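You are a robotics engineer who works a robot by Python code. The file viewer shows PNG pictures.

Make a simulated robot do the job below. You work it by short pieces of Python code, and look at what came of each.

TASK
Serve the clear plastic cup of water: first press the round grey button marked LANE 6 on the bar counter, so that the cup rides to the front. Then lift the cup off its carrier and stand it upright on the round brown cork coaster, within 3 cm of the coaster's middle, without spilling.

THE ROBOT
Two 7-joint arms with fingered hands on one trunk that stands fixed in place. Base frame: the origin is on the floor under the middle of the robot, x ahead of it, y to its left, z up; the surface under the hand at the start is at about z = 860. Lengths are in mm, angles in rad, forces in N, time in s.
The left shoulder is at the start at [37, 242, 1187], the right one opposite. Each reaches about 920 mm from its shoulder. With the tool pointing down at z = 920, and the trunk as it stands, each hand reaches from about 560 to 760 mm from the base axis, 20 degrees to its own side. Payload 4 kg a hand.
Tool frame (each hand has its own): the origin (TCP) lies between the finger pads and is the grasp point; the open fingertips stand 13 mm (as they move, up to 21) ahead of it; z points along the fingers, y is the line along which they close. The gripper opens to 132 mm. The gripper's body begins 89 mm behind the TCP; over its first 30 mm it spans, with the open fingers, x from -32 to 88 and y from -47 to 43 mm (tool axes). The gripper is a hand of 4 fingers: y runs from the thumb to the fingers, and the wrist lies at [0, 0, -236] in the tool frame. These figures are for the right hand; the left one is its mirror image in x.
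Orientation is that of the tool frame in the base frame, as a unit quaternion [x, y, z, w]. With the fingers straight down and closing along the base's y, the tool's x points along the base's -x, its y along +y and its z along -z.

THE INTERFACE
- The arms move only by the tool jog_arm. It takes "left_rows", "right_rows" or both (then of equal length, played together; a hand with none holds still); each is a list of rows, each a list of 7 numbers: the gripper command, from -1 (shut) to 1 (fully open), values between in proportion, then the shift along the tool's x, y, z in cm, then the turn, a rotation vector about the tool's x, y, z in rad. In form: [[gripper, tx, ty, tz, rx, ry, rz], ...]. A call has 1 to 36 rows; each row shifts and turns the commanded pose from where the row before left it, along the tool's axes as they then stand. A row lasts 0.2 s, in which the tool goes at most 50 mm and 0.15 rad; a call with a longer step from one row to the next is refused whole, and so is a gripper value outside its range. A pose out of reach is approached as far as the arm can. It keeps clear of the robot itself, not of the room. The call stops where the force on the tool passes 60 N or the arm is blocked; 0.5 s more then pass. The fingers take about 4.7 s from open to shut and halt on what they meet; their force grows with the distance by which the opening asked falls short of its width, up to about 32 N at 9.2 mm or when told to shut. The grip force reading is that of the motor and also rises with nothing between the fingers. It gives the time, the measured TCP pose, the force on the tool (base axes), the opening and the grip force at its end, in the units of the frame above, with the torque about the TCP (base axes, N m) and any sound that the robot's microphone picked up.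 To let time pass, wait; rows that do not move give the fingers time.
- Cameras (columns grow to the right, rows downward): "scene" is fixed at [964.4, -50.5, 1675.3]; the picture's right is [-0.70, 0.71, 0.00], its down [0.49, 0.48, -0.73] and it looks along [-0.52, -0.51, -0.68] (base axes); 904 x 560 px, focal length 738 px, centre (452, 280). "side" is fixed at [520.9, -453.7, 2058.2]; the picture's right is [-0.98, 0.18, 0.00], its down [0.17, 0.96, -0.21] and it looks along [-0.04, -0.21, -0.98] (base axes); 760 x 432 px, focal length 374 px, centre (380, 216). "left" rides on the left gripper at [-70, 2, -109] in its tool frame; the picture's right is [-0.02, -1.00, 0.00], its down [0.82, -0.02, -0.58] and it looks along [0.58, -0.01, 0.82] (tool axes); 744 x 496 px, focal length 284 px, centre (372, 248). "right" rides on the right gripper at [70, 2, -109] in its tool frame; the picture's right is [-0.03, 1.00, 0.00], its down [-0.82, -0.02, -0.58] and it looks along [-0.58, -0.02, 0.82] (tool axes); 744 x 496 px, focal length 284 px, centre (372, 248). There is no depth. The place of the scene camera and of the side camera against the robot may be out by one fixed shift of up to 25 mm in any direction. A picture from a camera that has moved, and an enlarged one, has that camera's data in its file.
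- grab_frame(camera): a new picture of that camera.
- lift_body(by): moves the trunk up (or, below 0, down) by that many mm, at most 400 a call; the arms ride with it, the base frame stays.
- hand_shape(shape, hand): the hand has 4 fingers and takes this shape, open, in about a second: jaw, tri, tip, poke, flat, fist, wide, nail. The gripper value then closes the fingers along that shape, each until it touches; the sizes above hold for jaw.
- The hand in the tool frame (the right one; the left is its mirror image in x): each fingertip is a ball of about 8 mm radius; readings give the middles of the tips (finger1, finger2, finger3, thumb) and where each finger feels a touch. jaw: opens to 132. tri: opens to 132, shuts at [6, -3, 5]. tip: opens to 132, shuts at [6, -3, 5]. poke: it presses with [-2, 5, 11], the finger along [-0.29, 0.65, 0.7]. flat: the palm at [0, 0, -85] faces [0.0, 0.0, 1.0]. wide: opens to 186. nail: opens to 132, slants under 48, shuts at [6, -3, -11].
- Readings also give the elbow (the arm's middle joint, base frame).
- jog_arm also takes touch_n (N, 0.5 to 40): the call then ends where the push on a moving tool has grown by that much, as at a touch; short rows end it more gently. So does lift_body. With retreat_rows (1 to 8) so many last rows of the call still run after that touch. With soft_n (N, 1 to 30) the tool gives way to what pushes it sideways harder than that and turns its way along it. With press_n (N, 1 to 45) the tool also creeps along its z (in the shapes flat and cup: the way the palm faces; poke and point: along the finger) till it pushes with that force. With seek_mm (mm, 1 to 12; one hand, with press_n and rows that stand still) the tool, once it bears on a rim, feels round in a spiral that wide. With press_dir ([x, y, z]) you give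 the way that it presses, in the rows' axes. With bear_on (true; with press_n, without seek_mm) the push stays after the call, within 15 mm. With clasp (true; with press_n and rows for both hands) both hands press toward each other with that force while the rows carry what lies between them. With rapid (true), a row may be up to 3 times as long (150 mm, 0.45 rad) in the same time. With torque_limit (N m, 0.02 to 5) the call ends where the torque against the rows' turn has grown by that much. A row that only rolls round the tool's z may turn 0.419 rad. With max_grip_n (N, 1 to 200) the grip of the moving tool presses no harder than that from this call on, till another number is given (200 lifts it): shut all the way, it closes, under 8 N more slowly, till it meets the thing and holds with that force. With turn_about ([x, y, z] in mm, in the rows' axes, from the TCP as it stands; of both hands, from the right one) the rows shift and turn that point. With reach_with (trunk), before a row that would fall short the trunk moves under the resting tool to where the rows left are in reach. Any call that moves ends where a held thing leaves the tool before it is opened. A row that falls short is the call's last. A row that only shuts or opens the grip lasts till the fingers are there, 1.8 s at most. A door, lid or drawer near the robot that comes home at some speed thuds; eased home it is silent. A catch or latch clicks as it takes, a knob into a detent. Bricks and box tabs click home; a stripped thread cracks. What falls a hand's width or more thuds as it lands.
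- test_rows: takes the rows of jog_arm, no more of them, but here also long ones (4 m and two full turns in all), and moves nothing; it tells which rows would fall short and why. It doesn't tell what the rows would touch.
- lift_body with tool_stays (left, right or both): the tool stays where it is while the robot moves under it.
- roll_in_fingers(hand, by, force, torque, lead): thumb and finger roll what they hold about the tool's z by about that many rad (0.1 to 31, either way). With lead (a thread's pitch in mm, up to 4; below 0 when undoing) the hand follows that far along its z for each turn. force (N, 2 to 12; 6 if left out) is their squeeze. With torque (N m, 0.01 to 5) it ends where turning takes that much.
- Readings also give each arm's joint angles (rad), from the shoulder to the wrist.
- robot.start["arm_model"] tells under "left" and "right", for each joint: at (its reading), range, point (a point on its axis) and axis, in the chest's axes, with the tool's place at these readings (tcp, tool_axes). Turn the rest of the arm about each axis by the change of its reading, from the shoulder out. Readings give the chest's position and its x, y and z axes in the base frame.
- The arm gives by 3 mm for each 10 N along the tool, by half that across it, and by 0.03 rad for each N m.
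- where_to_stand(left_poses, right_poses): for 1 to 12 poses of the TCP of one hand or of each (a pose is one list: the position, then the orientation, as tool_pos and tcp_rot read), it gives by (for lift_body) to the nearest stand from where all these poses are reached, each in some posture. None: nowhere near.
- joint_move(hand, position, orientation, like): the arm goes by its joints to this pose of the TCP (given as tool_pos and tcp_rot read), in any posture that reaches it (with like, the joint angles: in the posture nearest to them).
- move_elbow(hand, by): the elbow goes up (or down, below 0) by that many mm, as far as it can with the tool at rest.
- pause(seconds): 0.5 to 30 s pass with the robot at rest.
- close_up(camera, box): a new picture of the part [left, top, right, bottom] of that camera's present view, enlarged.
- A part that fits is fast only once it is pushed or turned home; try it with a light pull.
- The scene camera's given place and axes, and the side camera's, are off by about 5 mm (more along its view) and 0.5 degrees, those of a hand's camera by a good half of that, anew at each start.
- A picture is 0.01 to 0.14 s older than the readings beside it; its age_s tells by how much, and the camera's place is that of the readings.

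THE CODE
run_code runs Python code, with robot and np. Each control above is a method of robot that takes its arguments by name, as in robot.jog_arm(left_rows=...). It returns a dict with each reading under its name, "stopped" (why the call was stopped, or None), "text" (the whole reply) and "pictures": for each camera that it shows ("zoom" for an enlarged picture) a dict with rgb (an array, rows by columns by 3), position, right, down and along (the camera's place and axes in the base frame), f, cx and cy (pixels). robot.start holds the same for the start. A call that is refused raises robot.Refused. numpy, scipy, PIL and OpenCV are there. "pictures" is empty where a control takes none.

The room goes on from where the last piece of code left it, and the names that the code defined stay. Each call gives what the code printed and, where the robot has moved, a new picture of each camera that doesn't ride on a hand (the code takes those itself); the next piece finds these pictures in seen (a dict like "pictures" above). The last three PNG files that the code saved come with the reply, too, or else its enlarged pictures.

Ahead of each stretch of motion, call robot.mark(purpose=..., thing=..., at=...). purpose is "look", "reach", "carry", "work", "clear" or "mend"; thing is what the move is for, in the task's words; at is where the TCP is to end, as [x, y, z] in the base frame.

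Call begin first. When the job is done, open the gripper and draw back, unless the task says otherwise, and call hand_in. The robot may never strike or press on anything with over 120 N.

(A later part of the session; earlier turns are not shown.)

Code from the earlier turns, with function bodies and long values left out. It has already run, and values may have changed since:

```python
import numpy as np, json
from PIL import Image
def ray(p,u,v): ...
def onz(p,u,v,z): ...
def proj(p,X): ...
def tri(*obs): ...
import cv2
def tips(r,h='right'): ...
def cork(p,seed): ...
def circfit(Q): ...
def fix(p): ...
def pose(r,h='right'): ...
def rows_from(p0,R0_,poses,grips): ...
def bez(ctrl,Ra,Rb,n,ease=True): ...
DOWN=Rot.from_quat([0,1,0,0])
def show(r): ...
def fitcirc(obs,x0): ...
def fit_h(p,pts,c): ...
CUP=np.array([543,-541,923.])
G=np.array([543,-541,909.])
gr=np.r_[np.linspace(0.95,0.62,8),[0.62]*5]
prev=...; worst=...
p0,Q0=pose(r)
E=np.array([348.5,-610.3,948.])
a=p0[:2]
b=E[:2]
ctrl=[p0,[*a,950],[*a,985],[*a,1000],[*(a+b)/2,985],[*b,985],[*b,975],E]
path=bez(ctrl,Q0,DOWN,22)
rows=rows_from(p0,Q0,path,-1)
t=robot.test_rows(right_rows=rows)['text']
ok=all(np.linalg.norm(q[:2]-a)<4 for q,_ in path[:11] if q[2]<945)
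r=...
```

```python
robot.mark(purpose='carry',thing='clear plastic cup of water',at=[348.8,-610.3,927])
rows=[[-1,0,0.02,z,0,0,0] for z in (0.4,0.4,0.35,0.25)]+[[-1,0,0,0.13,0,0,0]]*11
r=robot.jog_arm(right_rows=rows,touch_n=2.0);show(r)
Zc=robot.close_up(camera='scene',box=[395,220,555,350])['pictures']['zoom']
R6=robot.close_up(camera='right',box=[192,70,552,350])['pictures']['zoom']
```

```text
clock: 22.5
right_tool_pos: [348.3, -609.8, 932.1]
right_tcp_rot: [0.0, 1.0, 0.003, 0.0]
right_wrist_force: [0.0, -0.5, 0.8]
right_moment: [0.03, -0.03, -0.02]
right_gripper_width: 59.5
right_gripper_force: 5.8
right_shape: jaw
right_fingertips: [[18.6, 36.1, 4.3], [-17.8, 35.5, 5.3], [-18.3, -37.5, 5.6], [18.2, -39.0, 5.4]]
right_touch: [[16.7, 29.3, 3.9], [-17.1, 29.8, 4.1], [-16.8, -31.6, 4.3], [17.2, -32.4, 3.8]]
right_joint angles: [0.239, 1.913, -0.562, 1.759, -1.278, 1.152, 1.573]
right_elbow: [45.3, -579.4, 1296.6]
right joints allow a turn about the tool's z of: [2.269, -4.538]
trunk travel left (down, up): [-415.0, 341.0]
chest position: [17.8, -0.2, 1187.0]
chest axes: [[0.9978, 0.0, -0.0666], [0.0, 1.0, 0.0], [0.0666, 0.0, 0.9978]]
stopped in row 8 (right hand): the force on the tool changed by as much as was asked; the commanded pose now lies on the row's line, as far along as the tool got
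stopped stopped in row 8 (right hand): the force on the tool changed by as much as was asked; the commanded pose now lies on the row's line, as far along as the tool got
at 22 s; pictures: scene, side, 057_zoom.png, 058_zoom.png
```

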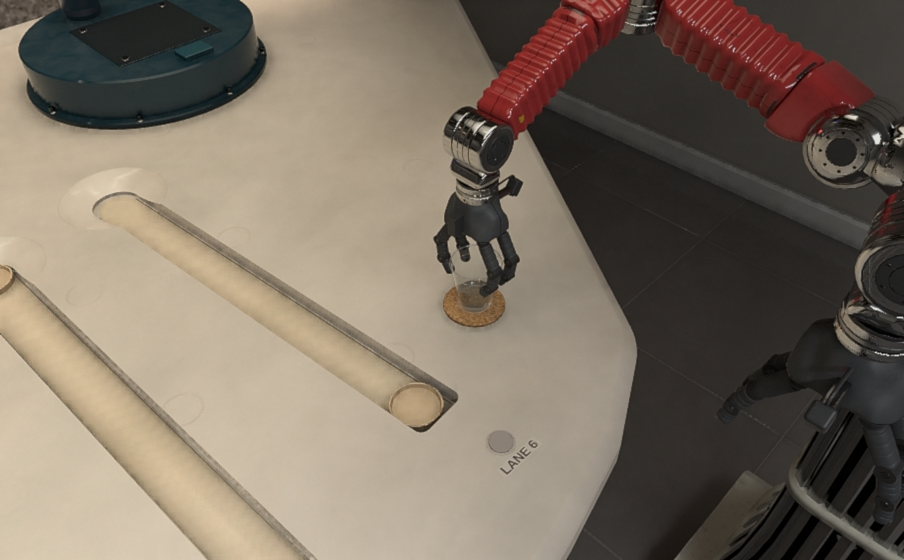

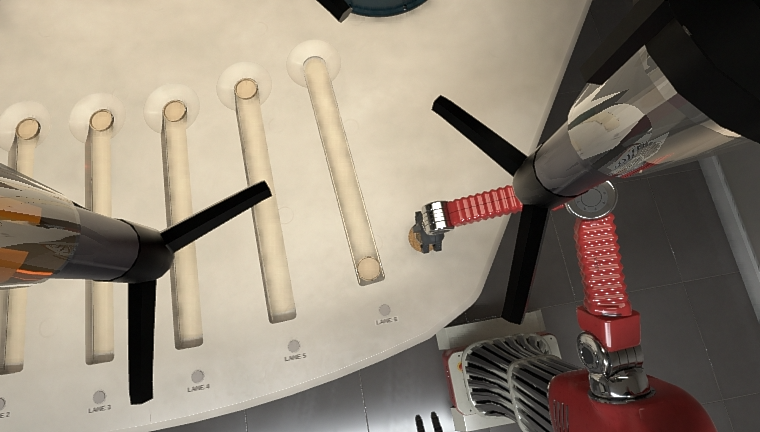

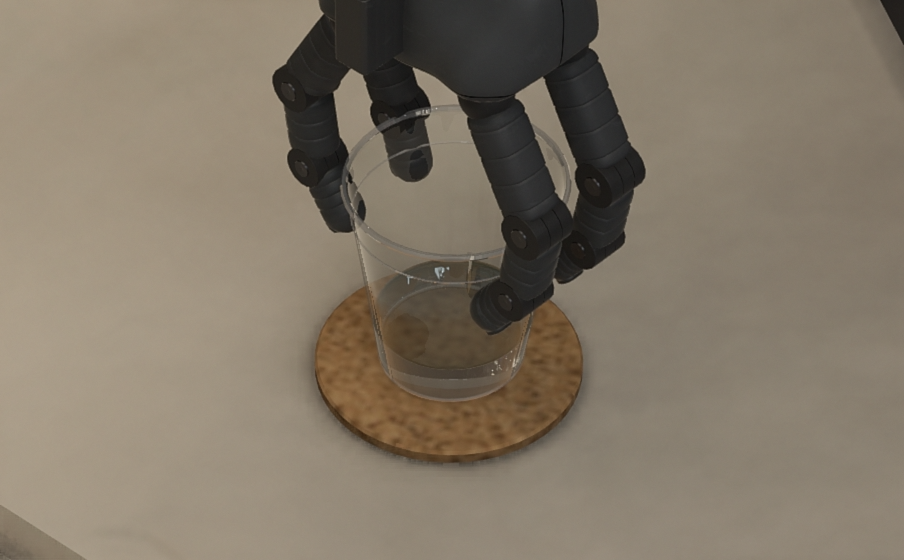

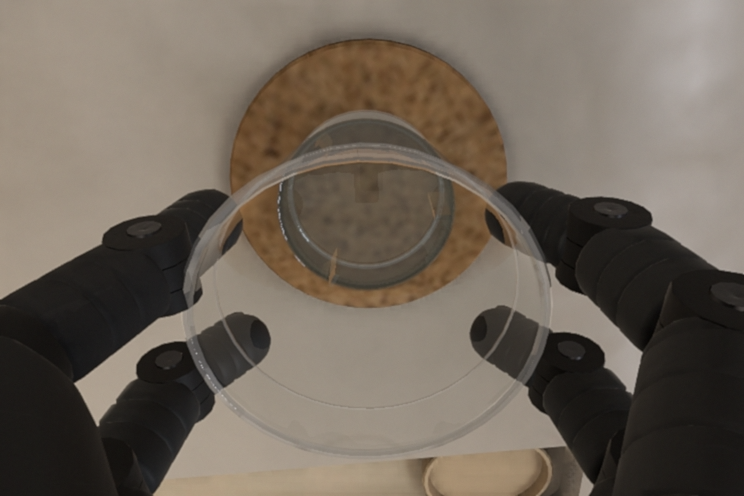

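```python
Zd=robot.close_up(camera='scene',box=[434,275,514,330])['pictures']['zoom']
R7=robot.close_up(camera='right',box=[282,85,462,250])['pictures']['zoom']
L7=robot.close_up(camera='left',box=[654,160,744,260])['pictures']['zoom']
S=fix(Zc)
cS=[(316,358),(335,313),(360,290),(350,423),(450,455),(545,425),(582,358),(560,310)]
cR=[(231,172),(368,39),(507,172),(369,307),(272,77),(466,78)]
print('coaster',fitcirc([(S,cS),(R6,cR)],[348,-611,860,50]))
bS=[(390,375),(415,394),(452,401),(490,394),(514,376)]
bR=[(368,111),(340,116),(315,132),(397,117),(420,133)]
print('base',fitcirc([(S,bS),(R6,bR)],[348,-611,860,26]))
```

```text
coaster (array([ 347.6, -607.2,  863.4,   49.6]), array([-0.8, -1.6, -1.1, -0.1,  0.2, -0.5,  0.2,  0.1,  1.6,  0.1, -0.4,
        1.8,  1. , -0.5]))
base (array([ 344.8, -608.3,  863.4,   25.8]), array([-0.1, -0. , -0.2,  0.2,  0.6, -0.3,  0. ,  0.4, -0.3, -0.3]))
at 22 s; pictures: 060_zoom.png, 061_zoom.png, 062_zoom.png
```

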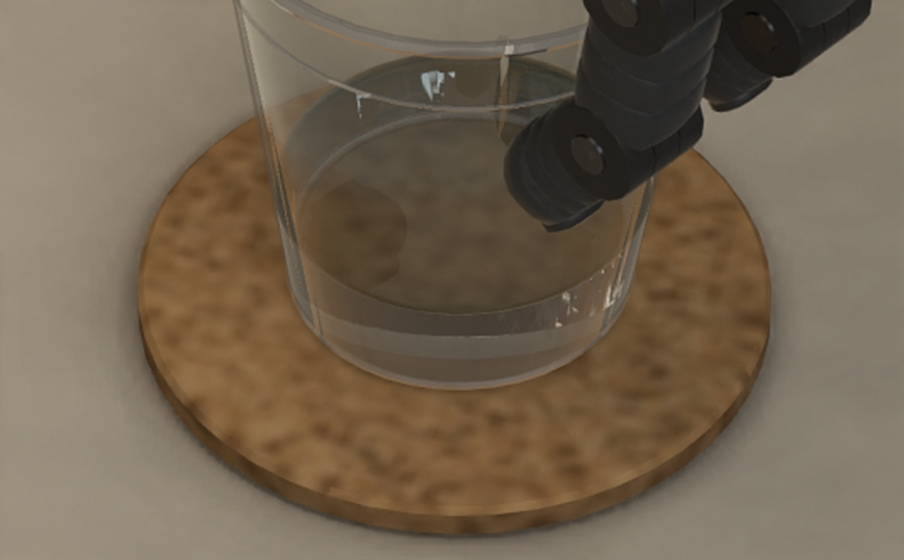

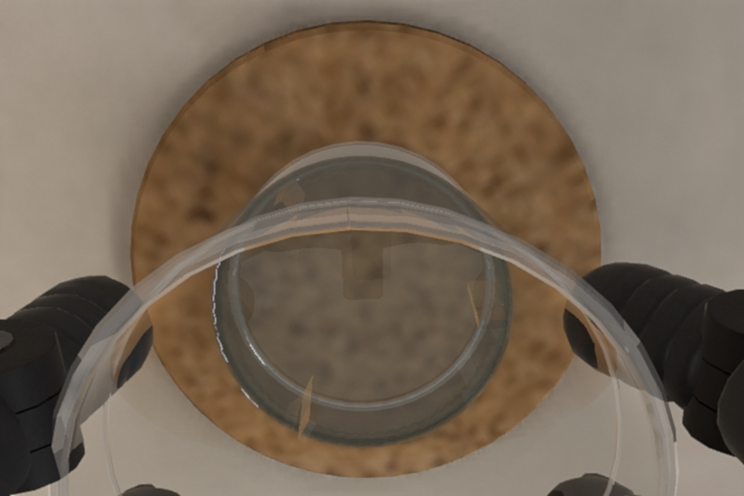

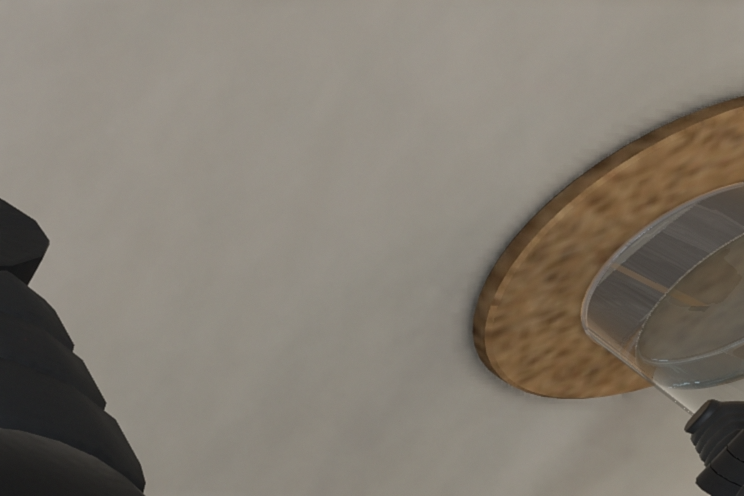

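```python
F=np.array([380,-510,1085.])
robot.mark(purpose='clear',thing='clear plastic cup of water',at=F.tolist())
r=robot.jog_arm(right_rows=[[0.55,0,0,0,0,0,0]]);show(r)
if r['right_gripper_width']>95:
    p0,Q0=pose(r)
    path=bez([p0,[*p0[:2],1000],[*p0[:2],1040],[*p0[:2],1075],F],Q0,DOWN,10)
    rows=rows_from(p0,Q0,path,np.minimum(1,0.55+0.08*np.arange(1,11)))
    r=robot.jog_arm(right_rows=rows);show(r)
Ze=robot.close_up(camera='scene',box=[395,220,555,350])['pictures']['zoom']
R8=robot.grab_frame(camera='right')['pictures']['right']
Zf=robot.close_up(camera='scene',box=[330,230,620,480])['pictures']['zoom']
Image.fromarray(Ze['rgb']).save('h.png');Image.fromarray(Zf['rgb']).save('l0.png')
Image.fromarray(R8['rgb']).resize((1488,992),Image.LANCZOS).save('r0.png')
```

```text
clock: 24.3
right_tool_pos: [348.2, -609.8, 931.8]
right_tcp_rot: [0.0, 1.0, 0.002, 0.0]
right_wrist_force: [-0.3, -0.2, -0.5]
right_mean force: [0.02, 0.12, 0.37]
right_moment: [0.0, 0.01, 0.01]
right_gripper_width: 101.1
right_gripper_force: 0.1
right_shape: jaw
right_fingertips: [[18.4, 59.2, 5.3], [-18.2, 59.1, 5.3], [-17.7, -59.3, 6.4], [17.7, -58.4, 4.2]]
right_joint angles: [0.237, 1.913, -0.56, 1.759, -1.279, 1.154, 1.573]
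right_elbow: [45.3, -579.4, 1296.6]
right joints allow a turn about the tool's z of: [2.269, -4.538]
trunk travel left (down, up): [-415.0, 341.0]
chest position: [17.9, -0.3, 1187.0]
chest axes: [[0.9978, 0.0, -0.0666], [0.0, 1.0, 0.0001], [0.0666, -0.0001, 0.9978]]
stopped None
clock: 26.6
right_tool_pos: [379.8, -510.4, 1084.6]
right_tcp_rot: [0.0, 1.0, -0.001, -0.001]
right_wrist_force: [1.0, -1.0, -0.6]
right_moment: [0.01, 0.02, 0.01]
right_gripper_width: 131.2
right_gripper_force: 0.1
right_shape: jaw
right_fingertips: [[17.7, 73.7, 5.9], [-17.7, 73.8, 6.0], [-18.5, -73.4, 4.5], [19.3, -73.8, 4.6]]
right_joint angles: [0.122, 2.129, -0.124, 1.869, -1.047, 1.368, 1.765]
right_elbow: [56.4, -544.5, 1371.9]
right joints allow a turn about the tool's z of: [1.571, -4.887]
trunk travel left (down, up): [-415.0, 341.0]
chest position: [17.9, -0.2, 1187.0]
chest axes: [[0.9978, 0.0, -0.0666], [0.0, 1.0, 0.0], [0.0666, 0.0, 0.9978]]
stopped None
at 27 s; pictures: scene, side, h.png, l0.png, r0.png
```

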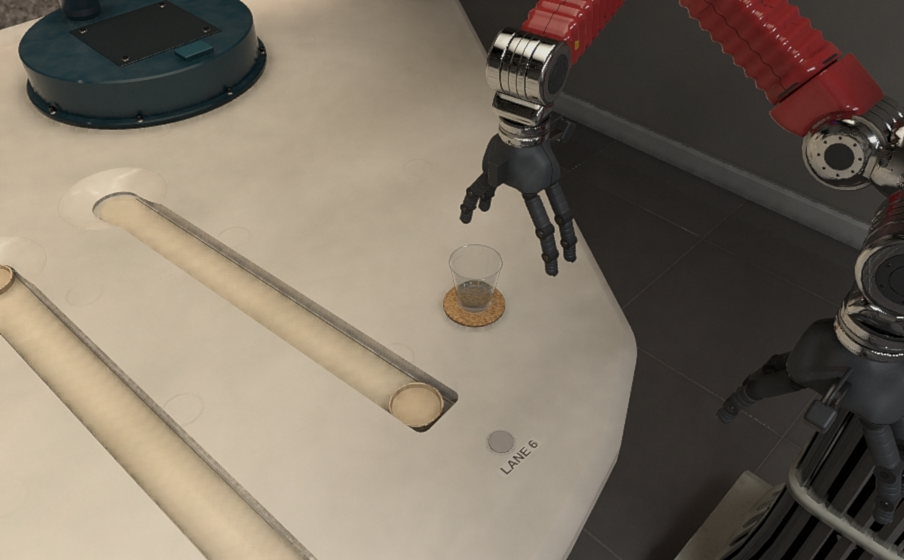

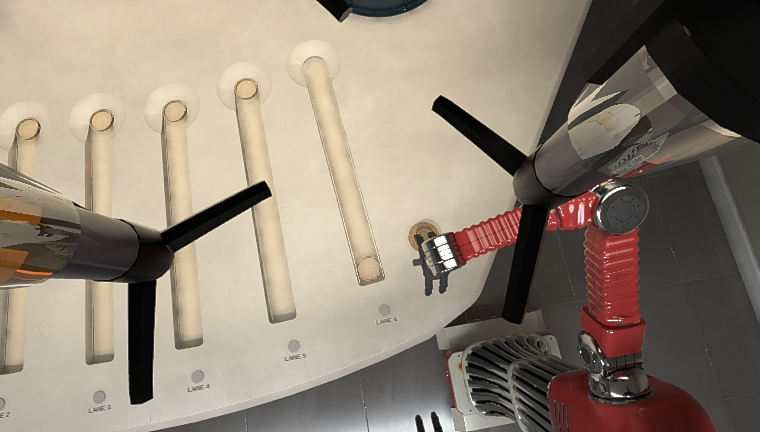

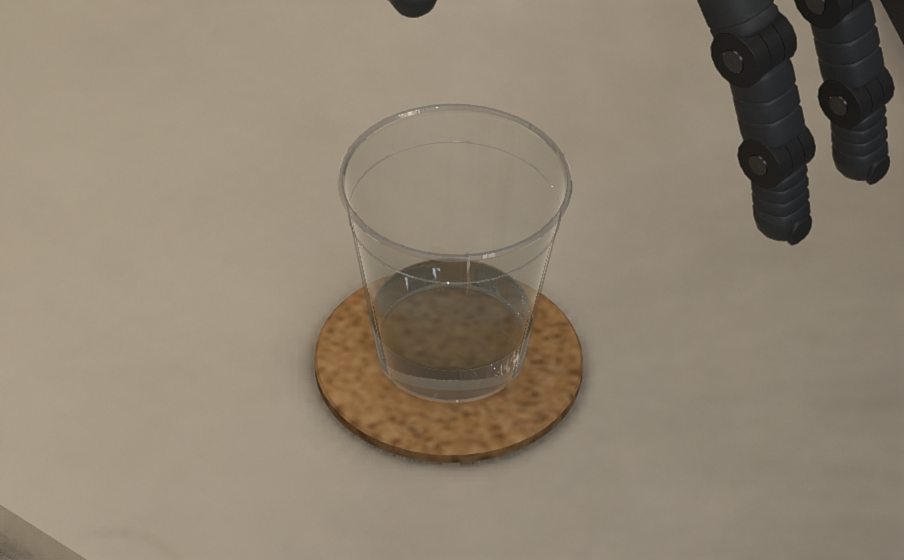

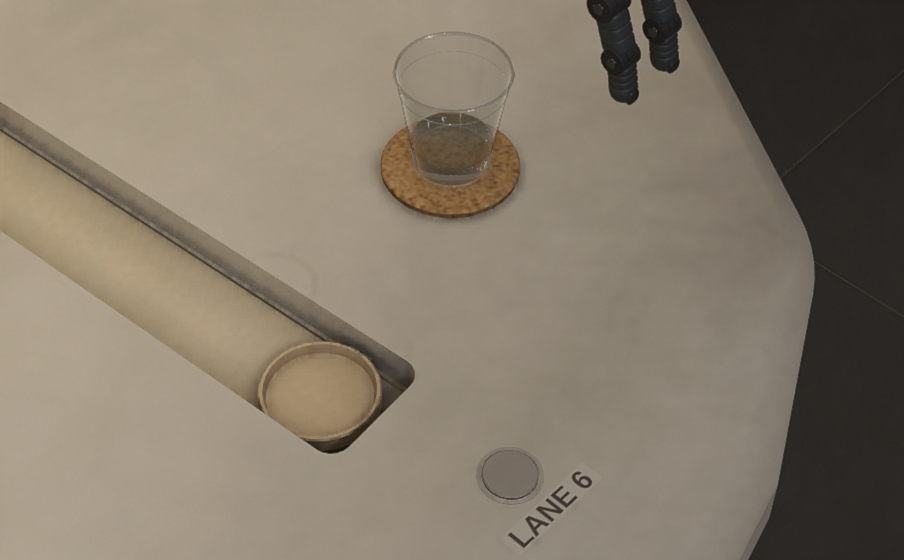

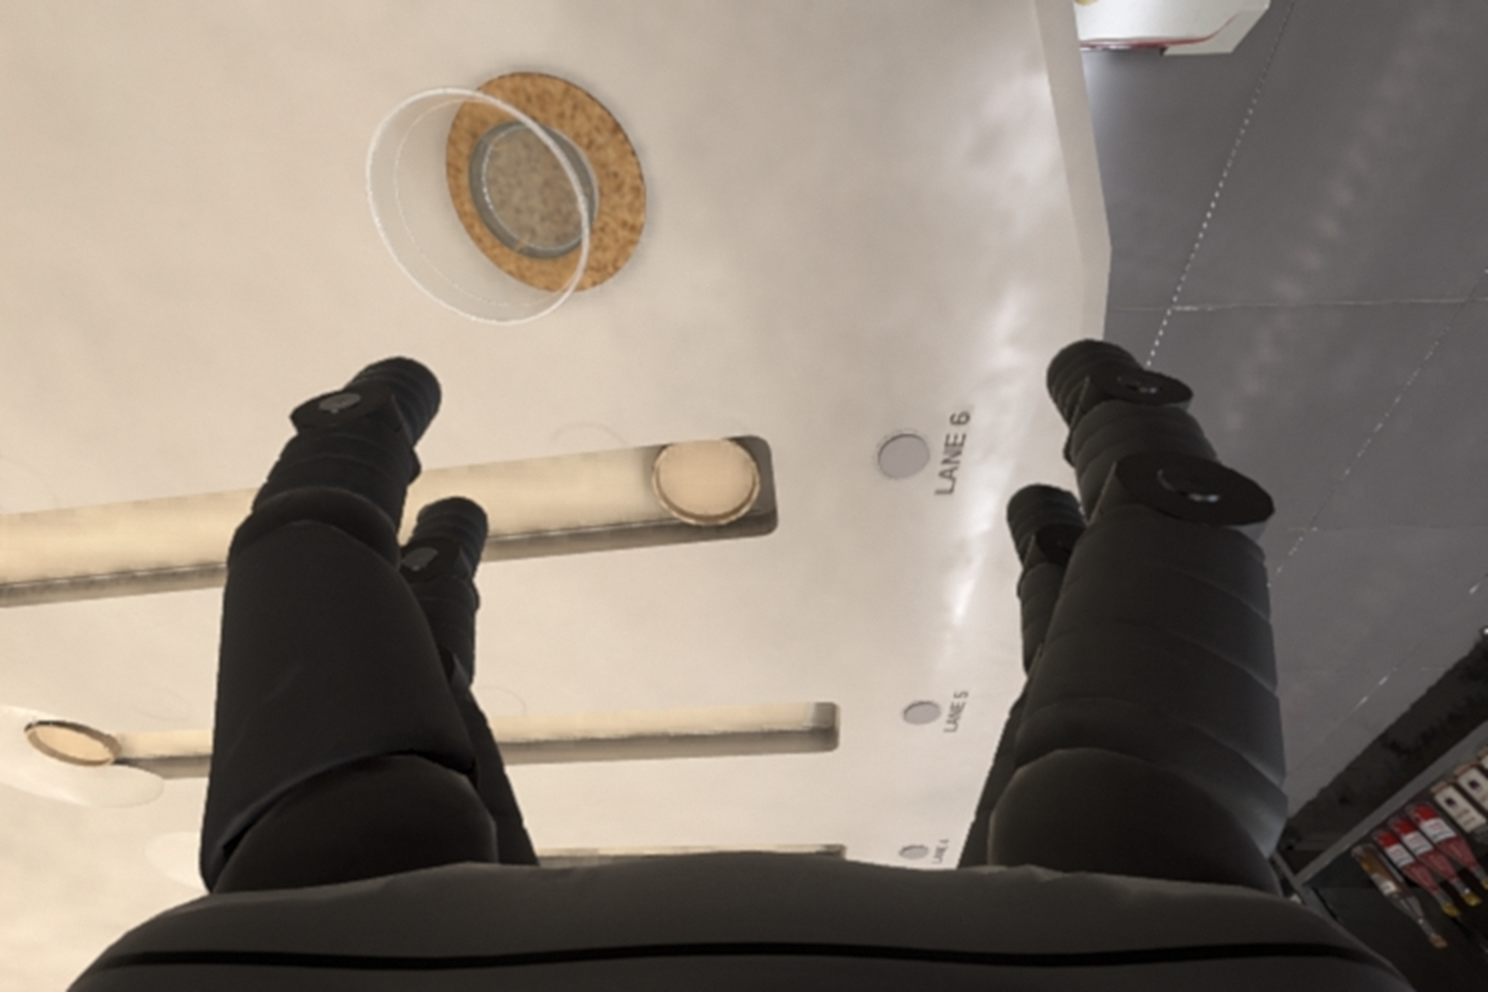

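Request:
hand_in()

```text
Handed in.
```

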